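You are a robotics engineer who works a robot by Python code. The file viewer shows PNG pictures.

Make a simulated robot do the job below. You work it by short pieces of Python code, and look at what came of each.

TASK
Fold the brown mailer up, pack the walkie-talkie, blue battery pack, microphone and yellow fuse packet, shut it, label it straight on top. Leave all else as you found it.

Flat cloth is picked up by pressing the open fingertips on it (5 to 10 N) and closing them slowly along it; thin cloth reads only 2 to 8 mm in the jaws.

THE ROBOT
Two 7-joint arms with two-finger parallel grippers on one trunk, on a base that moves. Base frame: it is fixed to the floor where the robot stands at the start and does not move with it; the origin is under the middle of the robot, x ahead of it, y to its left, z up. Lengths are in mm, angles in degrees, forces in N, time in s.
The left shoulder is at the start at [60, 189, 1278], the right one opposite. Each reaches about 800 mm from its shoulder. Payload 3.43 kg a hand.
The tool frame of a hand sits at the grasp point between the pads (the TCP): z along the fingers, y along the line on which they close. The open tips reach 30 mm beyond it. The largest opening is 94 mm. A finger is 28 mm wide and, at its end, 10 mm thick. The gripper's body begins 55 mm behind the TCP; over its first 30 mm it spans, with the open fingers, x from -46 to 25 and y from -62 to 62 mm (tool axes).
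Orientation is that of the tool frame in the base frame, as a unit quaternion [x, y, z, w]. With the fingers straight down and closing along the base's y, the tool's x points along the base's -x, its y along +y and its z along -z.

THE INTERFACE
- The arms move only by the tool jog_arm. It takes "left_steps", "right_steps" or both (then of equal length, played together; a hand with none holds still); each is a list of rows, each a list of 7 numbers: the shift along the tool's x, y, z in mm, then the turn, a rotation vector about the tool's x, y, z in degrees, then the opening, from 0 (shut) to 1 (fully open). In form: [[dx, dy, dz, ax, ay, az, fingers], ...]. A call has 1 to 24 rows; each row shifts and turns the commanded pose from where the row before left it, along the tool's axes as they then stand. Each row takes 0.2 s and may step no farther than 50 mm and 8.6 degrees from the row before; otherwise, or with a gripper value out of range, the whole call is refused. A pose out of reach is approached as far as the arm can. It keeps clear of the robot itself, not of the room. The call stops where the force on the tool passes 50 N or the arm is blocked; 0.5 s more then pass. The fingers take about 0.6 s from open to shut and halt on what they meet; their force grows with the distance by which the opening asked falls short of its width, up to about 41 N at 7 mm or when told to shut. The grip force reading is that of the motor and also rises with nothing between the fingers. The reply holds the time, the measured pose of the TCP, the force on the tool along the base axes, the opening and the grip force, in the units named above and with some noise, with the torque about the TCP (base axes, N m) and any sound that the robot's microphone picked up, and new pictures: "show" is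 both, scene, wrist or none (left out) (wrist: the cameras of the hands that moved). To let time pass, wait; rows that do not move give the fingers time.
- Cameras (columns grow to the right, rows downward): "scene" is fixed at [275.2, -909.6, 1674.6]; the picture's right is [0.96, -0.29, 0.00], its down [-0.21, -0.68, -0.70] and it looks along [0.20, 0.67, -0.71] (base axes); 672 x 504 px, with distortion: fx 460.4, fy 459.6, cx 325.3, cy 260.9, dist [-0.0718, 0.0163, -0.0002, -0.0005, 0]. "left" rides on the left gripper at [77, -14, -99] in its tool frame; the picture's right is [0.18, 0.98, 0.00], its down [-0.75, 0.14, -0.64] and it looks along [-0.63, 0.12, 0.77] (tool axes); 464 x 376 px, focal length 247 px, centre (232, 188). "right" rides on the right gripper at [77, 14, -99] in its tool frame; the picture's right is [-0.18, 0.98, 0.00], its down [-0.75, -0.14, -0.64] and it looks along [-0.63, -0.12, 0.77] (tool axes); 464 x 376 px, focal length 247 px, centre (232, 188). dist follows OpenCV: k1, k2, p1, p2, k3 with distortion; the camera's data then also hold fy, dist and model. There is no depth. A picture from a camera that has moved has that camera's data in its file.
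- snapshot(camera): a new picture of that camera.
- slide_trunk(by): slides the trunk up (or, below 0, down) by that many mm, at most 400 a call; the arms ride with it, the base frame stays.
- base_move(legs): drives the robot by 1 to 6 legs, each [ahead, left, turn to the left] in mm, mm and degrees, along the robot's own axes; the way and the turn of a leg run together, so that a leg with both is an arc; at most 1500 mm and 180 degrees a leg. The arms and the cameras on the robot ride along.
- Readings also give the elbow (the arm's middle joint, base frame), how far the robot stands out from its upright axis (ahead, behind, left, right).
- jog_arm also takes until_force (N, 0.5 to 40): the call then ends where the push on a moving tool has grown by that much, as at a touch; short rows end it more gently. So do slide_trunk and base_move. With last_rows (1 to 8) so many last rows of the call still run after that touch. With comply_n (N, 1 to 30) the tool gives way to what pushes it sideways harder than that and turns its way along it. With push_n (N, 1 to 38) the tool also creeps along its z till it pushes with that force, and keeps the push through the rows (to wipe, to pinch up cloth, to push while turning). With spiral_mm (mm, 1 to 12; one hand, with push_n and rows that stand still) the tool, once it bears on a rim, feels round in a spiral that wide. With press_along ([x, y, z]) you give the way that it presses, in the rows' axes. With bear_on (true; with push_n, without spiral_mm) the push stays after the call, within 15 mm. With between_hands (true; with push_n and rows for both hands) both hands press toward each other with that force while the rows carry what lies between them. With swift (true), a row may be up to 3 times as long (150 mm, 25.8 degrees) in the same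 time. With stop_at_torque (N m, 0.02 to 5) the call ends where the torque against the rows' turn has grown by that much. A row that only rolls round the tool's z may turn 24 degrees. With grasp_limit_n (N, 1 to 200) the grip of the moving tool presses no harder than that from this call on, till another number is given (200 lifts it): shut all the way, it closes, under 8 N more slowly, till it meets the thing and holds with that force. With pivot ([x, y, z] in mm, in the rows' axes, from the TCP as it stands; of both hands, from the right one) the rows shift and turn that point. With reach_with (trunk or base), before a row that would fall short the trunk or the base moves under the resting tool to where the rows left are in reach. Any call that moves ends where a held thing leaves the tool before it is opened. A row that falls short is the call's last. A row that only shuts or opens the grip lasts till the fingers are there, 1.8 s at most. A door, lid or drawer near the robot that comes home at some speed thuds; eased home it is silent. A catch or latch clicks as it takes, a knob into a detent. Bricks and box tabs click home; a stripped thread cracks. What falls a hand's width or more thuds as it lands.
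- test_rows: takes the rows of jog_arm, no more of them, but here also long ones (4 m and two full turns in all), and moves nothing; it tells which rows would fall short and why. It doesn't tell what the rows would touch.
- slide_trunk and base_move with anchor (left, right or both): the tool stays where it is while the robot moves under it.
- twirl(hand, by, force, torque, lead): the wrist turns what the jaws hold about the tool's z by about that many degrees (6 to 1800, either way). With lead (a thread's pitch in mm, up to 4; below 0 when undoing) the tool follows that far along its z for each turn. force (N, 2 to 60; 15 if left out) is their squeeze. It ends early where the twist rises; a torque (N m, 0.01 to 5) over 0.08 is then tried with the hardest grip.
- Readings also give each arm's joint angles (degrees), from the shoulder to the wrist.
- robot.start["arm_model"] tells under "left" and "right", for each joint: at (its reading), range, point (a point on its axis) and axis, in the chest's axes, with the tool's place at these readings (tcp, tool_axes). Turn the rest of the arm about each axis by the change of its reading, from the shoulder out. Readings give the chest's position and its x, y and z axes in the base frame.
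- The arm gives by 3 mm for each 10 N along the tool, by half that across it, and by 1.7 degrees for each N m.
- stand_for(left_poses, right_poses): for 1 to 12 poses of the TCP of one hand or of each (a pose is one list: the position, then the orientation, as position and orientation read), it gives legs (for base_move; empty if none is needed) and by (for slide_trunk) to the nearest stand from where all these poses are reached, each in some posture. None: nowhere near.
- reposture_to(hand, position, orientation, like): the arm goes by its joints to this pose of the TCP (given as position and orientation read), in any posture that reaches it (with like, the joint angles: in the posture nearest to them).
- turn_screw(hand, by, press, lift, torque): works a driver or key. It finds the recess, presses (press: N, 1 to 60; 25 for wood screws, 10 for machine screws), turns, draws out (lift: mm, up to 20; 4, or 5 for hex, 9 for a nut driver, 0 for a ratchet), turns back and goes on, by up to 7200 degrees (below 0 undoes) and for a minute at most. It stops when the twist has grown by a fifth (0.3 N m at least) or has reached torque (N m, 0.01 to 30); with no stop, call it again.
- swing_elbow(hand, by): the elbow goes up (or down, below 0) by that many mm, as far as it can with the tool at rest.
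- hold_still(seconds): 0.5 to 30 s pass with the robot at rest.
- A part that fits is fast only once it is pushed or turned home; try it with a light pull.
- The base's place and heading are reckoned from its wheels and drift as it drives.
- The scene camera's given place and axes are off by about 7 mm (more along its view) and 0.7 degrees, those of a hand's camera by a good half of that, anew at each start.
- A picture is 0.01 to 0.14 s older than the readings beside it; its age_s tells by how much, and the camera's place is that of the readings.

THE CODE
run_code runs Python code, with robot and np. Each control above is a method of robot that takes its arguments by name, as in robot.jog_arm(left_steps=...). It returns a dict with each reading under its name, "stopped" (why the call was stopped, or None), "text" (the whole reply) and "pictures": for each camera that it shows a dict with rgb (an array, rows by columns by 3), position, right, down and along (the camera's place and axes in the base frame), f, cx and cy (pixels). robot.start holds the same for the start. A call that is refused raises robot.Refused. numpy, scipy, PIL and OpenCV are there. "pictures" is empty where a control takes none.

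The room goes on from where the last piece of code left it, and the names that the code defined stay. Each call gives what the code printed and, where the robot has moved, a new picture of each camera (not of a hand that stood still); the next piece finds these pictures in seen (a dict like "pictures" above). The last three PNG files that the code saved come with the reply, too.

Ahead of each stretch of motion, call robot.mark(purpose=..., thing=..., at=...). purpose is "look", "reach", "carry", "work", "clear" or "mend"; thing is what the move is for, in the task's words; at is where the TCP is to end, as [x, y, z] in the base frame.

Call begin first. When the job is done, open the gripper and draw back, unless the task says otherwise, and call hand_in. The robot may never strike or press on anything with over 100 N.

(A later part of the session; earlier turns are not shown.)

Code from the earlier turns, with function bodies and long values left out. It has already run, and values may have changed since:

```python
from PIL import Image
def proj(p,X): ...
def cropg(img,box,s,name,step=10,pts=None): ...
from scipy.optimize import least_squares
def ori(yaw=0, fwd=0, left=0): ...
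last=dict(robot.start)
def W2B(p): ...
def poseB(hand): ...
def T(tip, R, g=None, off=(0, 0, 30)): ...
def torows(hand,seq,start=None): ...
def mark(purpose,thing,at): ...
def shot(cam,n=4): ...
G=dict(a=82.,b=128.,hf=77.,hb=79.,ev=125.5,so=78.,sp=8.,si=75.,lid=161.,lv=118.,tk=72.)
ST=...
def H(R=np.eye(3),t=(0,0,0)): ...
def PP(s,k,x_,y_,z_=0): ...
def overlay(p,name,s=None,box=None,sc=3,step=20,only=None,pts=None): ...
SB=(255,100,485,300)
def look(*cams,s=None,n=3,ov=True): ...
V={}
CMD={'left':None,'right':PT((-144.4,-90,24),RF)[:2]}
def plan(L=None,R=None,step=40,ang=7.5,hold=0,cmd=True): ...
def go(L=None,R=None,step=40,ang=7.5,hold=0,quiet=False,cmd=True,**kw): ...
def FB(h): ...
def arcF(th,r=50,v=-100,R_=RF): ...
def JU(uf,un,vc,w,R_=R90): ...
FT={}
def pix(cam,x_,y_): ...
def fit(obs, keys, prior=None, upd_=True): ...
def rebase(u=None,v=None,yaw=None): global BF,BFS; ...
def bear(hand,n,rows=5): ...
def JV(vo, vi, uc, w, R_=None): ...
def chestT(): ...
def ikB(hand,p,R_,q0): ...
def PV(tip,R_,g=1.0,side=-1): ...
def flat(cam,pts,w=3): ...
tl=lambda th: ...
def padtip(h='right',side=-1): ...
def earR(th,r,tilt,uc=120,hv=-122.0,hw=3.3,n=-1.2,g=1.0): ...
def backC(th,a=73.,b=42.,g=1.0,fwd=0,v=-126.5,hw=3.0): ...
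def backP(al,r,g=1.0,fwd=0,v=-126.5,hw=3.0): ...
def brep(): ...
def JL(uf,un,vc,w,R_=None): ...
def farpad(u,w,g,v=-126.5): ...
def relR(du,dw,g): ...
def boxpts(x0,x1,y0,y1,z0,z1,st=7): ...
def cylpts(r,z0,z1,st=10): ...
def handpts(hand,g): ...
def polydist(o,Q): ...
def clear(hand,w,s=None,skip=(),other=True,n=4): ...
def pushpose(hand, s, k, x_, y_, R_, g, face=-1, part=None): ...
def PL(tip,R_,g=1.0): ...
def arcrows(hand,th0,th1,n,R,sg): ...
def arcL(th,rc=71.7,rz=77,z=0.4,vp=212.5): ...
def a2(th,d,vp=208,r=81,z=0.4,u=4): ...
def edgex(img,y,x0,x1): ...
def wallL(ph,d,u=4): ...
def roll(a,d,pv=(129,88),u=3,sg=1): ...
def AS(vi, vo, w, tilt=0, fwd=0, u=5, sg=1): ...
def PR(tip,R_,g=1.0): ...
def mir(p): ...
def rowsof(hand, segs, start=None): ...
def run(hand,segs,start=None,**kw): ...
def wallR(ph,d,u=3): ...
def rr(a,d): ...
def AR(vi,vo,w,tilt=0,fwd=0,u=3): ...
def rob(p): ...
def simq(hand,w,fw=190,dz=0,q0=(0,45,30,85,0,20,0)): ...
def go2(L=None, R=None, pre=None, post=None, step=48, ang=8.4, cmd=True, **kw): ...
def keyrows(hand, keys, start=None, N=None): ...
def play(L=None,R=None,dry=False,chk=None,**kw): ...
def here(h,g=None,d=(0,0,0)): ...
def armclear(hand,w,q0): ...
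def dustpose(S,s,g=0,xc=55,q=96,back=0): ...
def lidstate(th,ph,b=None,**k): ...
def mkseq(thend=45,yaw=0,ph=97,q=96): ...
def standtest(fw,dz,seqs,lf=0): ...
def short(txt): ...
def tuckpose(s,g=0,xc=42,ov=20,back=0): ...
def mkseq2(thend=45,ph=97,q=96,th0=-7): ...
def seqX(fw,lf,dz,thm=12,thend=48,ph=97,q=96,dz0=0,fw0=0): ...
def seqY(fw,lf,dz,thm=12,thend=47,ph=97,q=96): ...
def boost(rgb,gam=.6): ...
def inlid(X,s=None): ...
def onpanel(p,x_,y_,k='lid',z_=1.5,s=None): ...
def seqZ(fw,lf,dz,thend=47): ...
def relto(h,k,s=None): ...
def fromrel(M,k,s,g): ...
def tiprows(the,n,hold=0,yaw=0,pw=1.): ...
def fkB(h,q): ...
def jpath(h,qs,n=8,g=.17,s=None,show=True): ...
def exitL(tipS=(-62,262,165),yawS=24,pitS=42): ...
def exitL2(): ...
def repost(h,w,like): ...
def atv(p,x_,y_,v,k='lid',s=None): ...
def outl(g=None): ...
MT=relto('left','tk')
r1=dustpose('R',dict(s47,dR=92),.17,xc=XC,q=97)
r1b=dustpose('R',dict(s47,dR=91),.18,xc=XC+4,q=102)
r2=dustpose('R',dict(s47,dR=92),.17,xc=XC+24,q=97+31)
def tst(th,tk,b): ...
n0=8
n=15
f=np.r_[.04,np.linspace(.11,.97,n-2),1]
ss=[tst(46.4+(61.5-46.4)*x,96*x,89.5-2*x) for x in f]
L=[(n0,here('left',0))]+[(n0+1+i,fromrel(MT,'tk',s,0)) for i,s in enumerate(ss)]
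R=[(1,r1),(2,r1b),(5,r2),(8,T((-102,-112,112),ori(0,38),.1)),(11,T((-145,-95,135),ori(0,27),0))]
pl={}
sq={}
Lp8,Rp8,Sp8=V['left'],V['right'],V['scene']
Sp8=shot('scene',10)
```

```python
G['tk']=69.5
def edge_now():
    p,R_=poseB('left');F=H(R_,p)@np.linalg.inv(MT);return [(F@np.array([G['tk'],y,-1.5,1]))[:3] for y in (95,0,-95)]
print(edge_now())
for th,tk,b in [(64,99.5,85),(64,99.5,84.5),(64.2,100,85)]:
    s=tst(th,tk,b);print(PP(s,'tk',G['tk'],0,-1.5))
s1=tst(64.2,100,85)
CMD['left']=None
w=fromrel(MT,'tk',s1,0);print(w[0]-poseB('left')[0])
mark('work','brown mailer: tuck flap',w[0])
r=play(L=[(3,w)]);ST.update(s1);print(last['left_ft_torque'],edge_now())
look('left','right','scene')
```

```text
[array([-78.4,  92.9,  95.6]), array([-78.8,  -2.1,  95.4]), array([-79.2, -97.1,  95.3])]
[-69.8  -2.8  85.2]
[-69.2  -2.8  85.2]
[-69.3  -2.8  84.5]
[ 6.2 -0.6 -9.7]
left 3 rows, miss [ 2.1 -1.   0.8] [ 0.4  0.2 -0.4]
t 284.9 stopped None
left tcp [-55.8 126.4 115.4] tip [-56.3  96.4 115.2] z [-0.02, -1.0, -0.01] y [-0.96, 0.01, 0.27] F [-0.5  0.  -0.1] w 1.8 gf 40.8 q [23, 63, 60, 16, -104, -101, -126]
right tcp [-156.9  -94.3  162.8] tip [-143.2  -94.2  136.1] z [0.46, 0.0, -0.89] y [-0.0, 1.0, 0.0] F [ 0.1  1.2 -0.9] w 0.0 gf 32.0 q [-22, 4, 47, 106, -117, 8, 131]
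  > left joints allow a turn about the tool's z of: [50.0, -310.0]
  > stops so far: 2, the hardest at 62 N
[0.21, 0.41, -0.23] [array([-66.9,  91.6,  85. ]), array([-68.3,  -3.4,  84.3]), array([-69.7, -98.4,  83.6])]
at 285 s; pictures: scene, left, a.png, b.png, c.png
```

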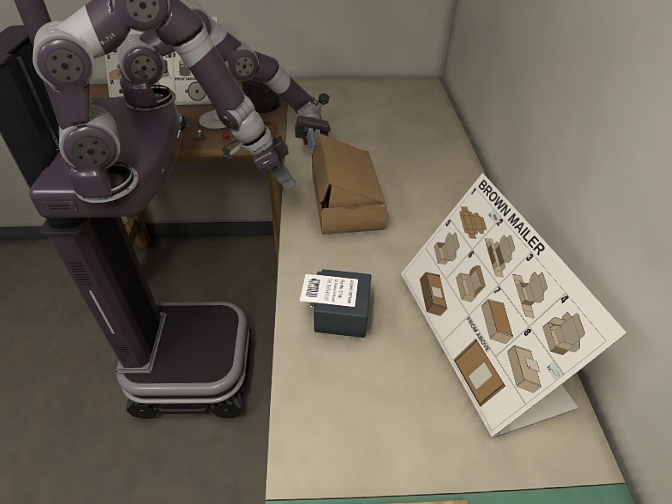

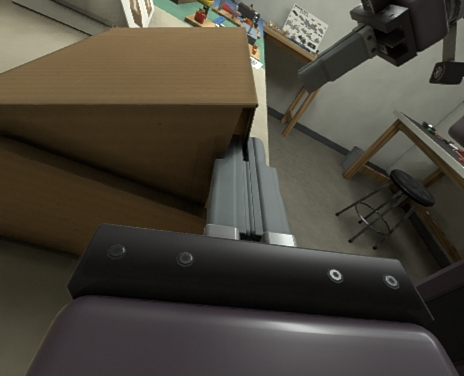

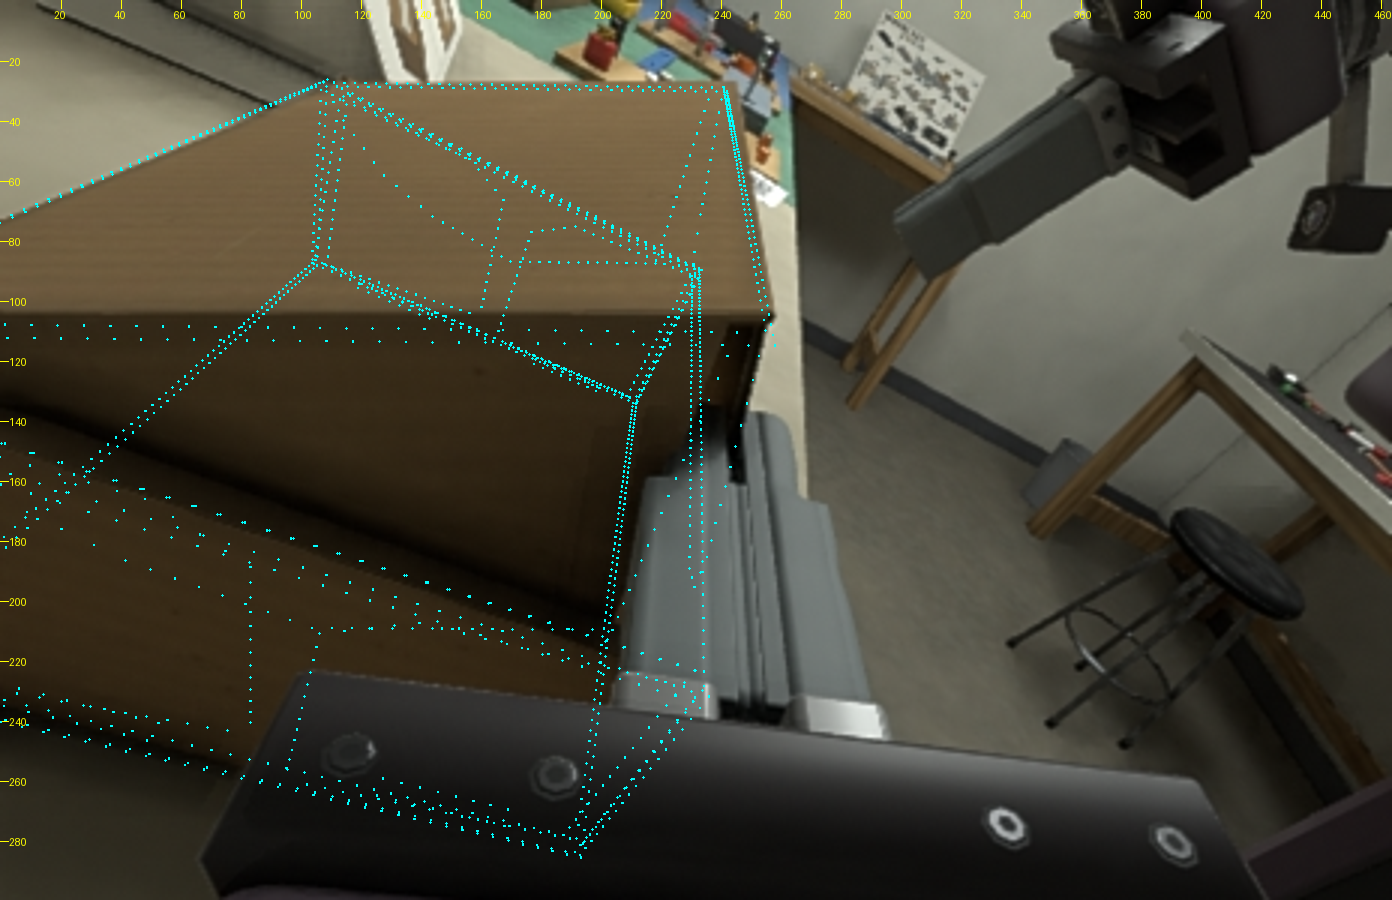

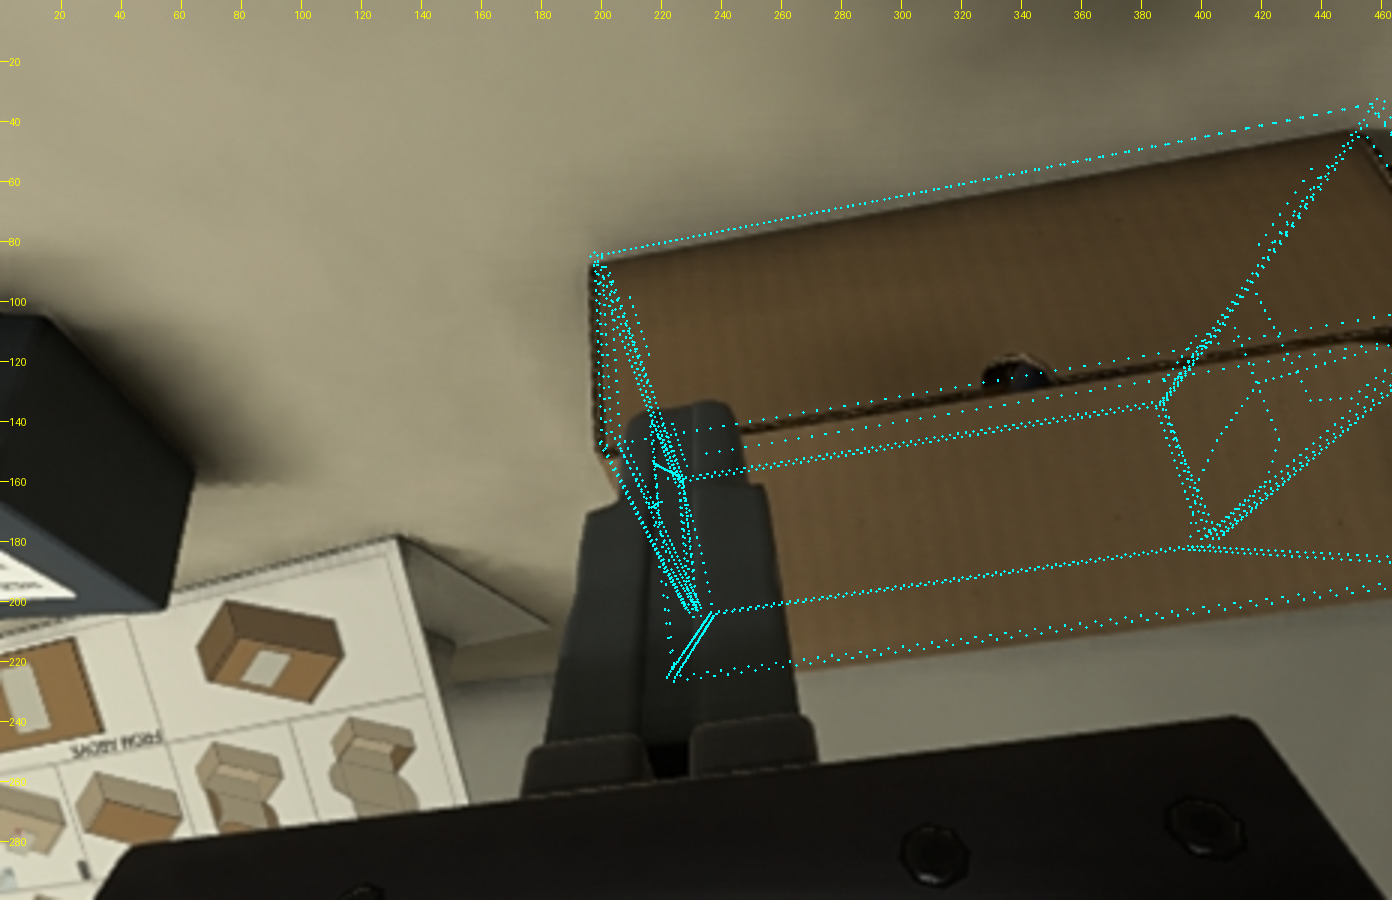

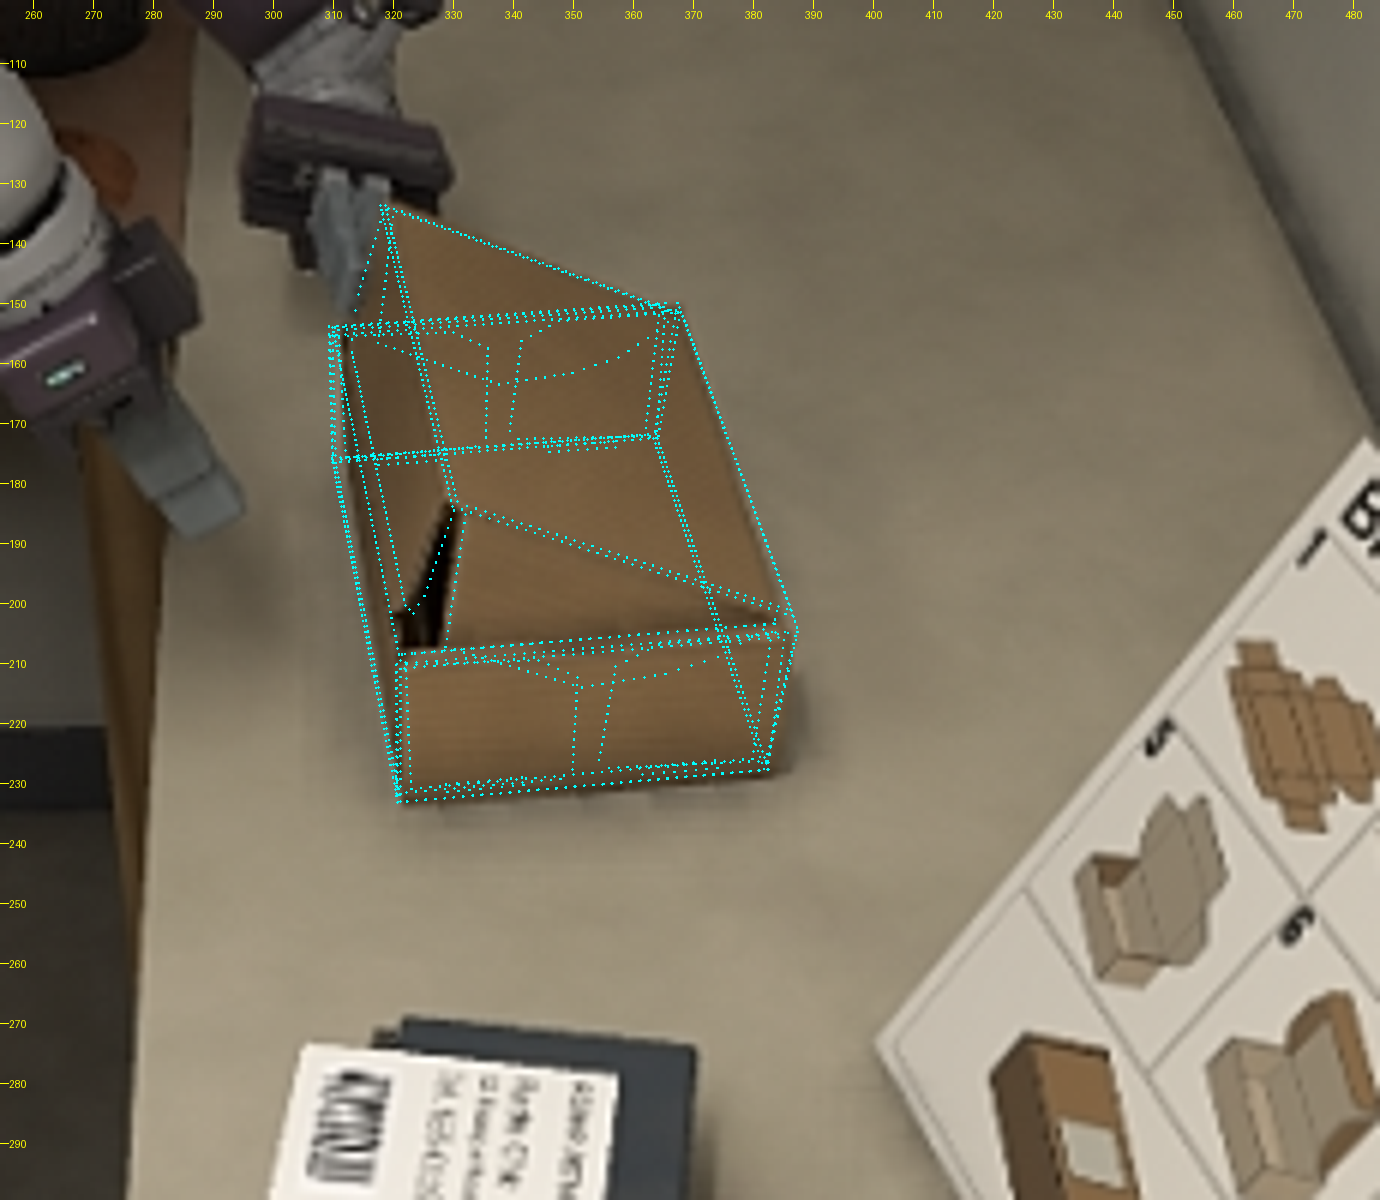

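```python
Lp9,Rp9=V['left'],V['right'];Sp9=shot('scene',12)
cropg(boost(Rp9['rgb'],.55),(185,30,464,180),5,'b.png',10)
ims=[]
for S_ in (Sp8,Sp9):
    cropg(boost(S_['rgb'],.6),(300,140,395,240),8,'c.png',5);ims.append(Image.open('c.png').copy())
im=Image.new('RGB',(ims[0].width*2,ims[0].height));im.paste(ims[0],(0,0));im.paste(ims[1],(ims[0].width,0));im.save('c.png')
cropg(boost(Lp9['rgb'],.45),(160,80,300,245),7,'a.png',10)
```

```text
at 285 s; pictures: b.png, c.png, a.png
```

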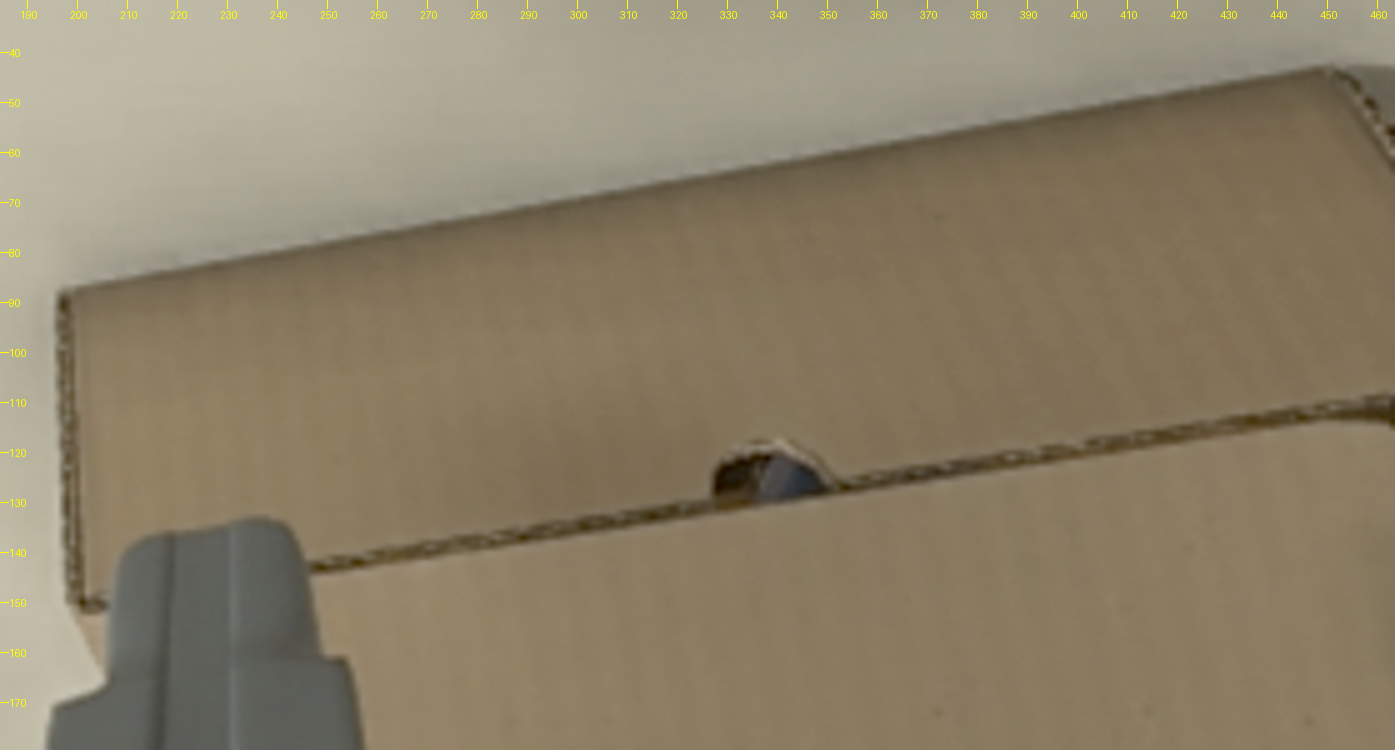

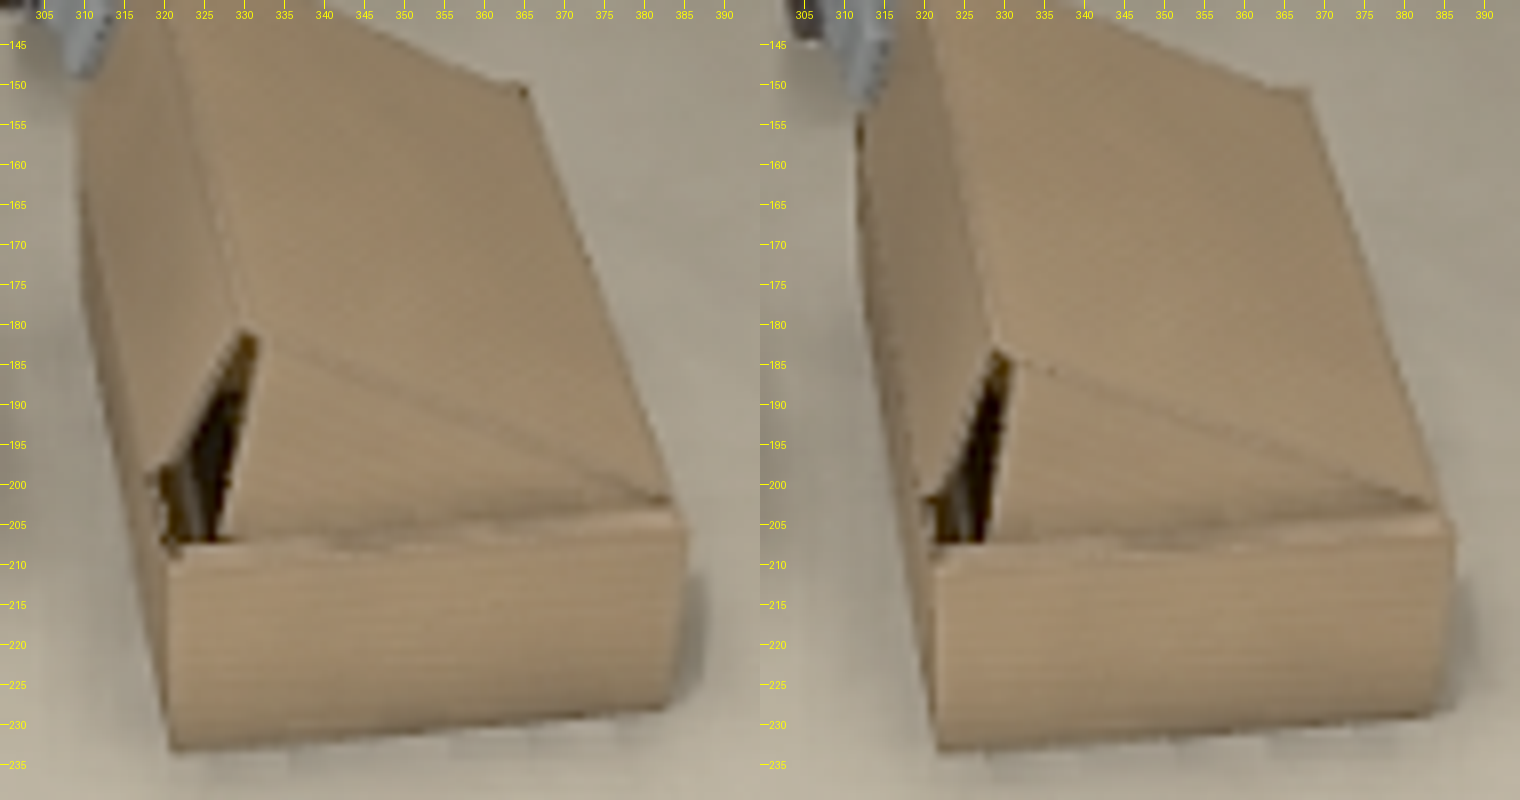

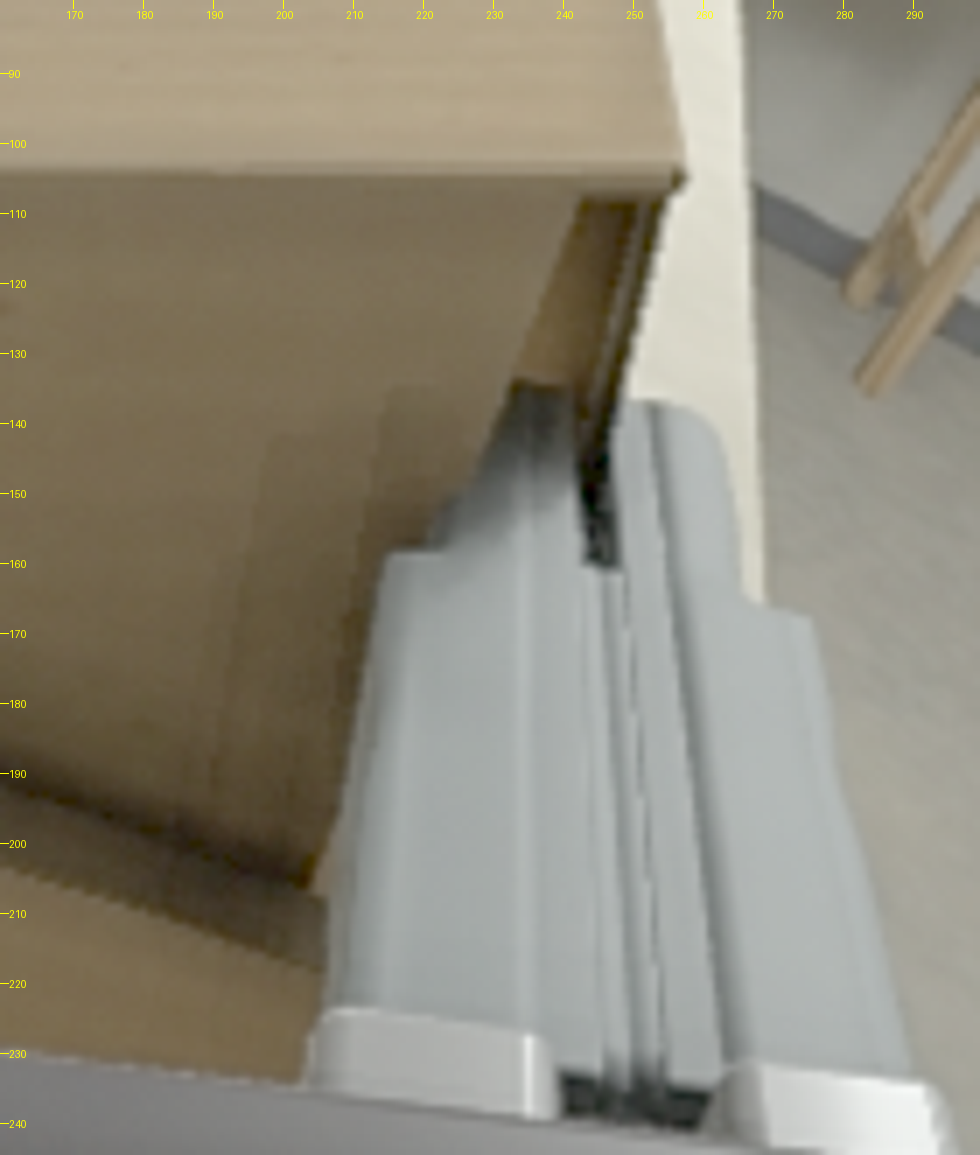

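```python
V['scene']=Sp9
def fitp(obs,keys,upd_=True):
    def rs(z):
        s=dict(ST);s.update(zip(keys,z));r=[]
        for p,f,x_,y_ in obs: r+=list(proj(p,PP(s,*(FT[f] if isinstance(f,str) else f)))[0]-[x_,y_])
        return np.r_[r,(z-np.array([ST[k] for k in keys]))*0.02]
    so=least_squares(rs,[ST[k] for k in keys],loss='soft_l1')
    print({k:round(v,1) for k,v in zip(keys,so.x)},'res',np.round(so.fun[:2*len(obs)],1).tolist())
    if upd_: ST.update(zip(keys,map(float,so.x)))
print(FT)
obs=[(Sp9,'gFR',321.2,233.3),(Sp9,'gBR',383.3,228.6),(Sp9,'sRf1',321.2,209.8),(Sp9,'sRb1',386,205.7),(Rp9,'gFR',196.3,87.7),(Rp9,'gFL',452.5,42.7),(Rp9,'sRf1',198.3,150)]
fitp(obs,['u','v','yaw'],False)
obs8=[(Sp8,'gFR',320.8,233.3),(Sp8,'gBR',382.7,228),(Sp8,'sRf1',320.6,209.8),(Sp8,'sRb1',385.4,205),(Rp8,'gFR',195.3,87),(Rp8,'sRf1',197.3,149.5)]
fitp(obs8,['u','v','yaw'],False)
```

```text
{'sLf0': ('base', -59.7, 121.7, 1.5), 'sLf1': ('base', -26.3, 121.7, 1.5), 'gFL': ('base', -83.4, 126, 1.5), 'sLb0': ('base', 59.7, 121.7, 1.5), 'sLb1': ('base', 26.3, 121.7, 1.5), 'gBL': ('base', 83.4, 126, 1.5), 'sRf0': ('base', -59.7, -121.7, 1.5), 'sRf1': ('base', -26.3, -121.7, 1.5), 'gFR': ('base', -83.4, -126, 1.5), 'sRb0': ('base', 59.7, -121.7, 1.5), 'sRb1': ('base', 26.3, -121.7, 1.5), 'gBR': ('base', 83.4, -126, 1.5)}
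{'u': np.float64(15.2), 'v': np.float64(-7.4), 'yaw': np.float64(-1.5)} res [0.7, -0.1, 1.7, -0.1, 22.3, 20.7, -22.7, 23.3, 0.5, -0.5, -2.1, -0.8, 13.8, -29.4]
{'u': np.float64(11.5), 'v': np.float64(-6.0), 'yaw': np.float64(-1.2)} res [-0.1, -0.2, 1.1, 0.1, 21.7, 20.4, -23.3, 23.7, -0.4, 0.3, 13.4, -28.7]
at 285 s; pictures: none, as the robot has not moved
```

```python
for y in (82,-82): print(y,PP(ST,'sR',0,y,-1.5),PP(ST,'sL',0,y,-1.5))
sg=1 if PP(ST,'sR',0,82,0)[0]<0 else -1
FT.update(RFb=('sR',-1,82*sg,-1.5),RBb=('sR',-1,-82*sg,-1.5),RFt=('sR',79.5,82*sg,-1.5),RBt=('sR',79.5,-82*sg,-1.5),LFb=('sL',-1,-82*sg,-1.5),LFt=('sL',79.5,-82*sg,-1.5),LBt=('sL',79.5,82*sg,-1.5),LBb=('sL',-1,82*sg,-1.5))
obs8=[(Sp8,'RFb',320.8,233.3),(Sp8,'RBb',382.7,228),(Sp8,'RFt',320.6,209.8),(Sp8,'RBt',385.4,205),(Rp8,'RFb',195.3,87),(Rp8,'RFt',197.3,149.5)]
fitp(obs8,['u','v','yaw'],False)
obs=[(Sp9,'RFb',321.2,233.3),(Sp9,'RBb',383.3,228.6),(Sp9,'RFt',321.2,209.8),(Sp9,'RBt',386,205.7),(Rp9,'RFb',196.3,87.7),(Rp9,'LFb',452.5,42.7),(Rp9,'RFt',198.3,150)]
fitp(obs,['u','v','yaw'],True)
ST.update(b=89,lid=64.2+1,tk=100.3,dL=89.5,dR=89.5)
print(PP(ST,'tk',G['tk'],0,-1.5),PP(ST,'f',G['hf'],0,1.5),relto('left','tk')[:3,3],MT[:3,3])
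overlay(Sp9,'c.png',None,SB,6,10);overlay(Rp9,'b.png',None,(0,0,464,300),3,20);overlay(Lp9,'a.png',None,(0,0,464,300),3,20)
```

```text
82 [  89.6 -133.4    1.5] [-72.6 126.8   1.5]
-82 [ -74.4 -132.2    1.5] [ 91.4 125.6   1.5]
{'u': np.float64(9.2), 'v': np.float64(-1.1), 'yaw': np.float64(-0.6)} res [0.0, 0.3, -0.1, 0.3, 0.2, 0.0, 0.2, -0.4, 0.0, -1.3, 0.1, 1.2]
{'u': np.float64(15.9), 'v': np.float64(-5.9), 'yaw': np.float64(-2.5)} res [0.7, 0.8, 0.8, 1.5, 0.7, 0.5, 1.2, 0.7, -0.1, -2.3, 0.8, 0.2, 0.1, 0.0]
[-67.   -2.3  84.6] [-64.6  -2.4  80.2] [ 38.3 129.   -4.3] [ 37.6 130.2   0.4]
at 285 s; pictures: c.png, b.png, a.png
```

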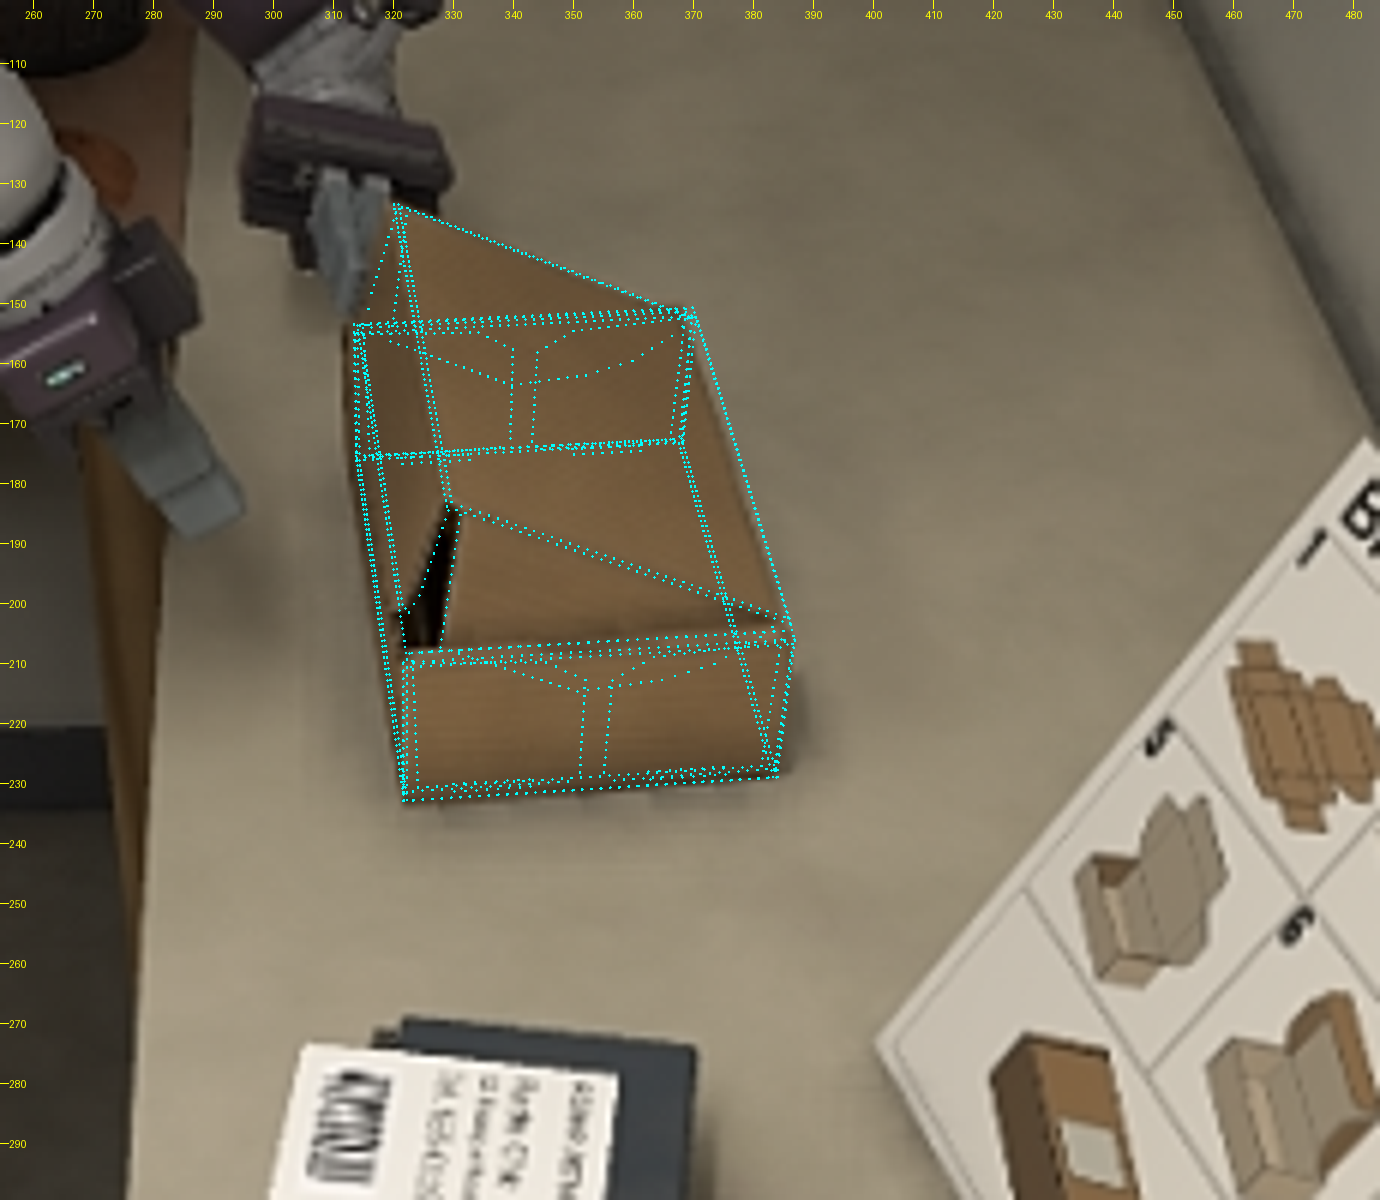

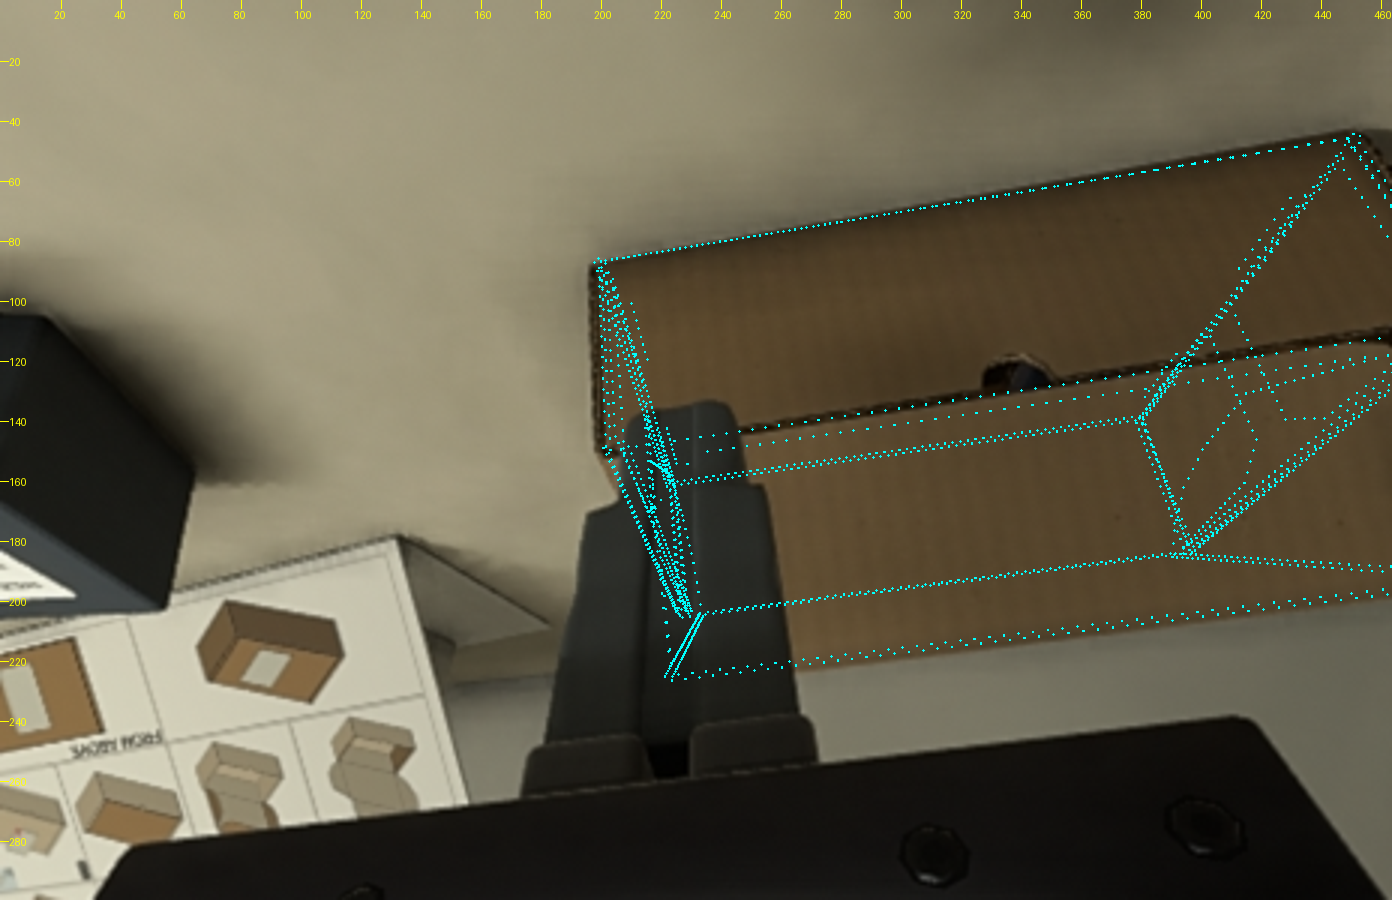

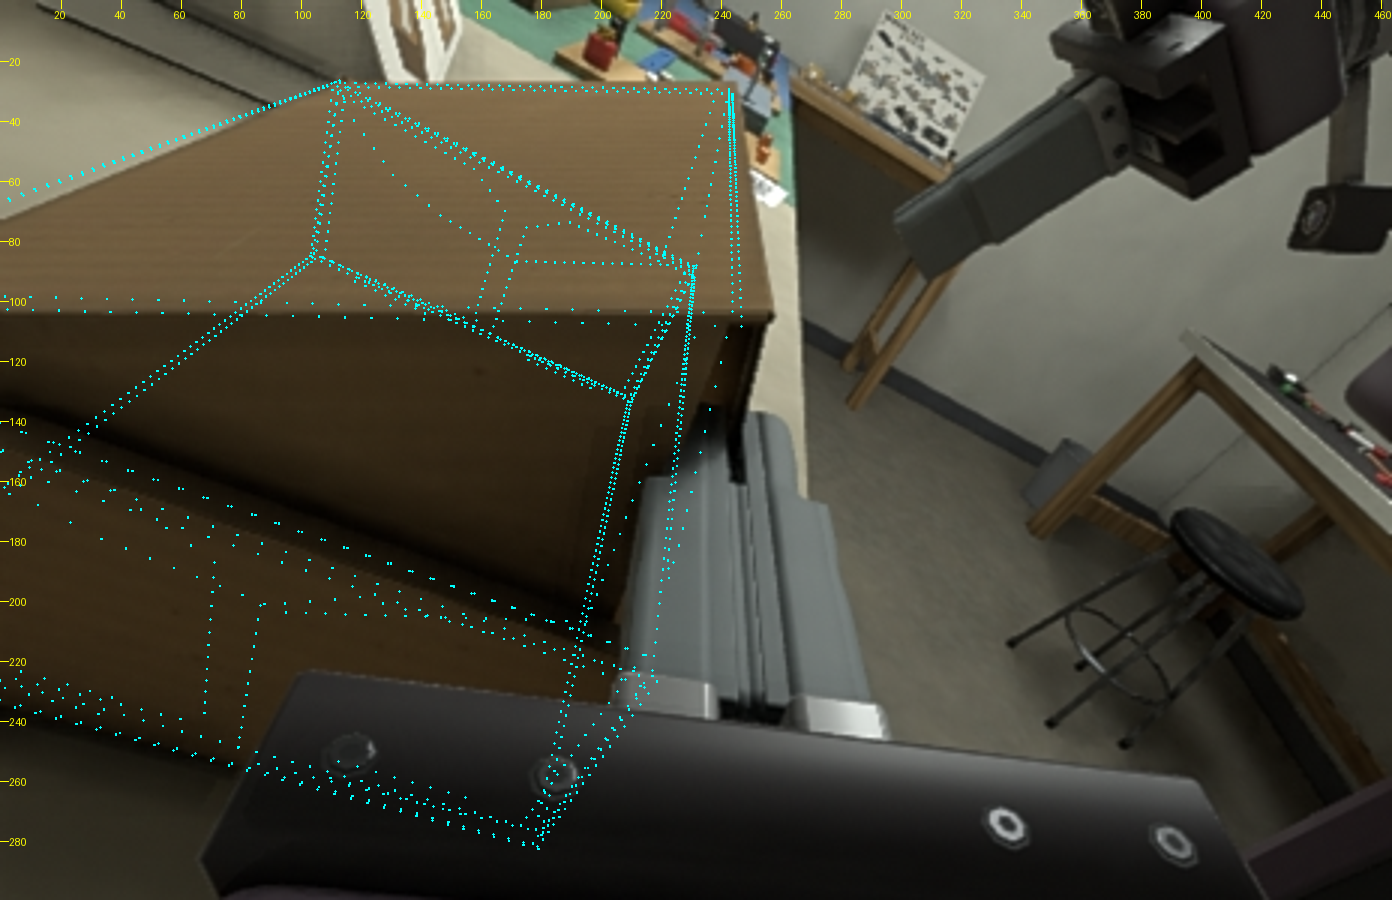

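```python
ST.update(u=12.3,v=-4.3,yaw=-1.7)
print(PP(ST,'tk',G['tk'],0,-1.5),PP(ST,'f',G['hf'],0,1.5),relto('left','tk')[:3,3],MT[:3,3])
cpt=PP(ST,'lid',55,55,-1.5);print(cpt)
Rp_=ori(-1.5,30);OFFC=(12,0,30)
CMD['right']=None
R=[(2,T((-132,-78,175),ori(0,26),0)),(4,T((-72,-28,194),ori(0,27),0)),(6,T((8,25,168),ori(-1,29),0)),(8,T(cpt+[0,0,9],Rp_,0,OFFC))]
sq=play(R=R,dry=True)
print(robot.test_rows(right_steps=torows('right',[w[1] for w in R]+[T(cpt+[8,0,-6],Rp_,0,OFFC),T(cpt+[-3,0,-28],Rp_,0,OFFC)]))['text'])
q=np.array(last['right_joint angles'])
for w in sq['right']: q=ikB('right',w[0],w[1],q)[0]
print(np.round(q));PR_=fkB('right',q)[2];PL_=fkB('left',np.array(last['left_joint angles']))[2];print(np.round(PR_),np.round(PL_))
```

```text
[-70.6  -1.8  84.6] [-68.2  -1.9  80.2] [ 36.9 128.6   0.9] [ 37.6 130.2   0.4]
[ 48.4  49.7 105.8]
right 8 rows; longest 50.4 mm 1.1 deg
right {'lid': (6.4, 8, 'f+'), 'tk': (28.3, 5, 'f+')}
every row is in reach
every row is in reach
[-32.  70. -17.  77. -29.  25.  50.]
[[-536. -171.  249.]
 [-536. -171.  349.]
 [-401. -109.  404.]
 [-267.  -47.  472.]
 [-187.  -10.  443.]
 [ -59.   49.  324.]
 [ -24.   49.  264.]] [[-492.  204.  249.]
 [-492.  204.  349.]
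 [-356.  244.  420.]
 [-248.  275.  303.]
 [-169.  298.  259.]
 [ -56.  331.  117.]
 [ -57.  261.  117.]]
at 285 s; pictures: scene
```

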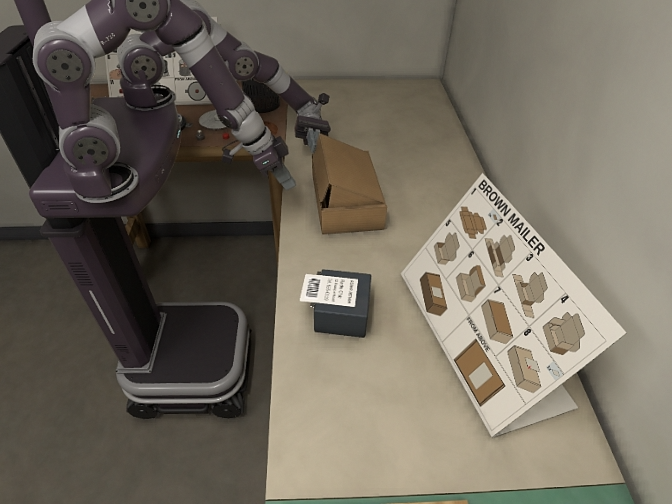

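```python
R=[(2,T((-132,-78,175),ori(0,26),0)),(4,T((-80,-33,194),ori(0,27),0)),(6,T((-5,15,176),ori(-1,29),0)),(9,T(cpt+[0,0,8],Rp_,0,OFFC))]
mark('reach','brown mailer: lid',R[-1][1][0])
r=play(R=R);print(last['left_ft_torque'])
mark('work','brown mailer: lid',T(cpt,Rp_,0,OFFC)[0])
r=play(R=[(3,T(cpt+[0,0,-1],Rp_,0,OFFC)),(7,T(cpt+[0,0,-9],Rp_,0,OFFC))],until_force=11);print(last['left_ft_torque'],edge_now())
look('left','right','scene')
```

```text
right 9 rows, miss [-0.  -0.6 -2.1] [ 0.   0.4 -0. ]
t 287.4 stopped None
left tcp [-56.7 126.5 115.2] tip [-57.1  96.6 115. ] z [-0.01, -1.0, -0.01] y [-0.96, 0.01, 0.27] F [-1.6  0.  -0.1] w 1.8 gf 40.8 q [23, 63, 61, 16, -104, -100, -126]
right tcp [ 43.8  48.8 143.7] tip [ 58.6  48.8 117.6] z [0.49, 0.0, -0.87] y [0.02, 1.0, 0.01] F [ 0.5  0.2 -0.3] w 0.0 gf 31.9 q [-31, 68, -15, 77, -30, 24, 51]
  > right joints allow a turn about the tool's z of: [120.0, -220.0]
  > stops so far: 2, the hardest at 62 N
[0.18, 0.36, -0.17]
right 7 rows, miss [ 1.4 -0.   9.2] [ 0.3 -0.2 -0.1]
t 289.1 stopped stopped in row 6 (right hand): the force on the tool changed by as much as was asked; the commanded pose now lies on the row's line, as far along as the tool got
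left tcp [-56.7 126.4 115.2] tip [-57.2  96.4 115. ] z [-0.02, -1.0, -0.01] y [-0.96, 0.02, 0.28] F [-1.  -0.5  0.3] w 1.8 gf 41.2 q [23, 63, 60, 16, -104, -101, -126]
right tcp [ 45.2  49.3 138. ] tip [ 60.3  49.4 112.1] z [0.5, 0.0, -0.86] y [0.02, 1.0, 0.02] F [1.5 0.1 3. ] w 0.0 gf 31.7 q [-31, 69, -14, 77, -31, 23, 52]
  > right joints allow a turn about the tool's z of: [120.0, -220.0]
  > stops so far: 2, the hardest at 62 N
  > stopped in row 6 (right hand): the force on the tool changed by as much as was asked; the commanded pose now lies on the row's line, as far along as the tool got
[0.06, 0.27, -0.06] [array([-68. ,  91.5,  84.9]), array([-69.5,  -3.5,  84.4]), array([-71. , -98.5,  83.9])]
at 289 s; pictures: scene, right, a.png, b.png, c.png
```

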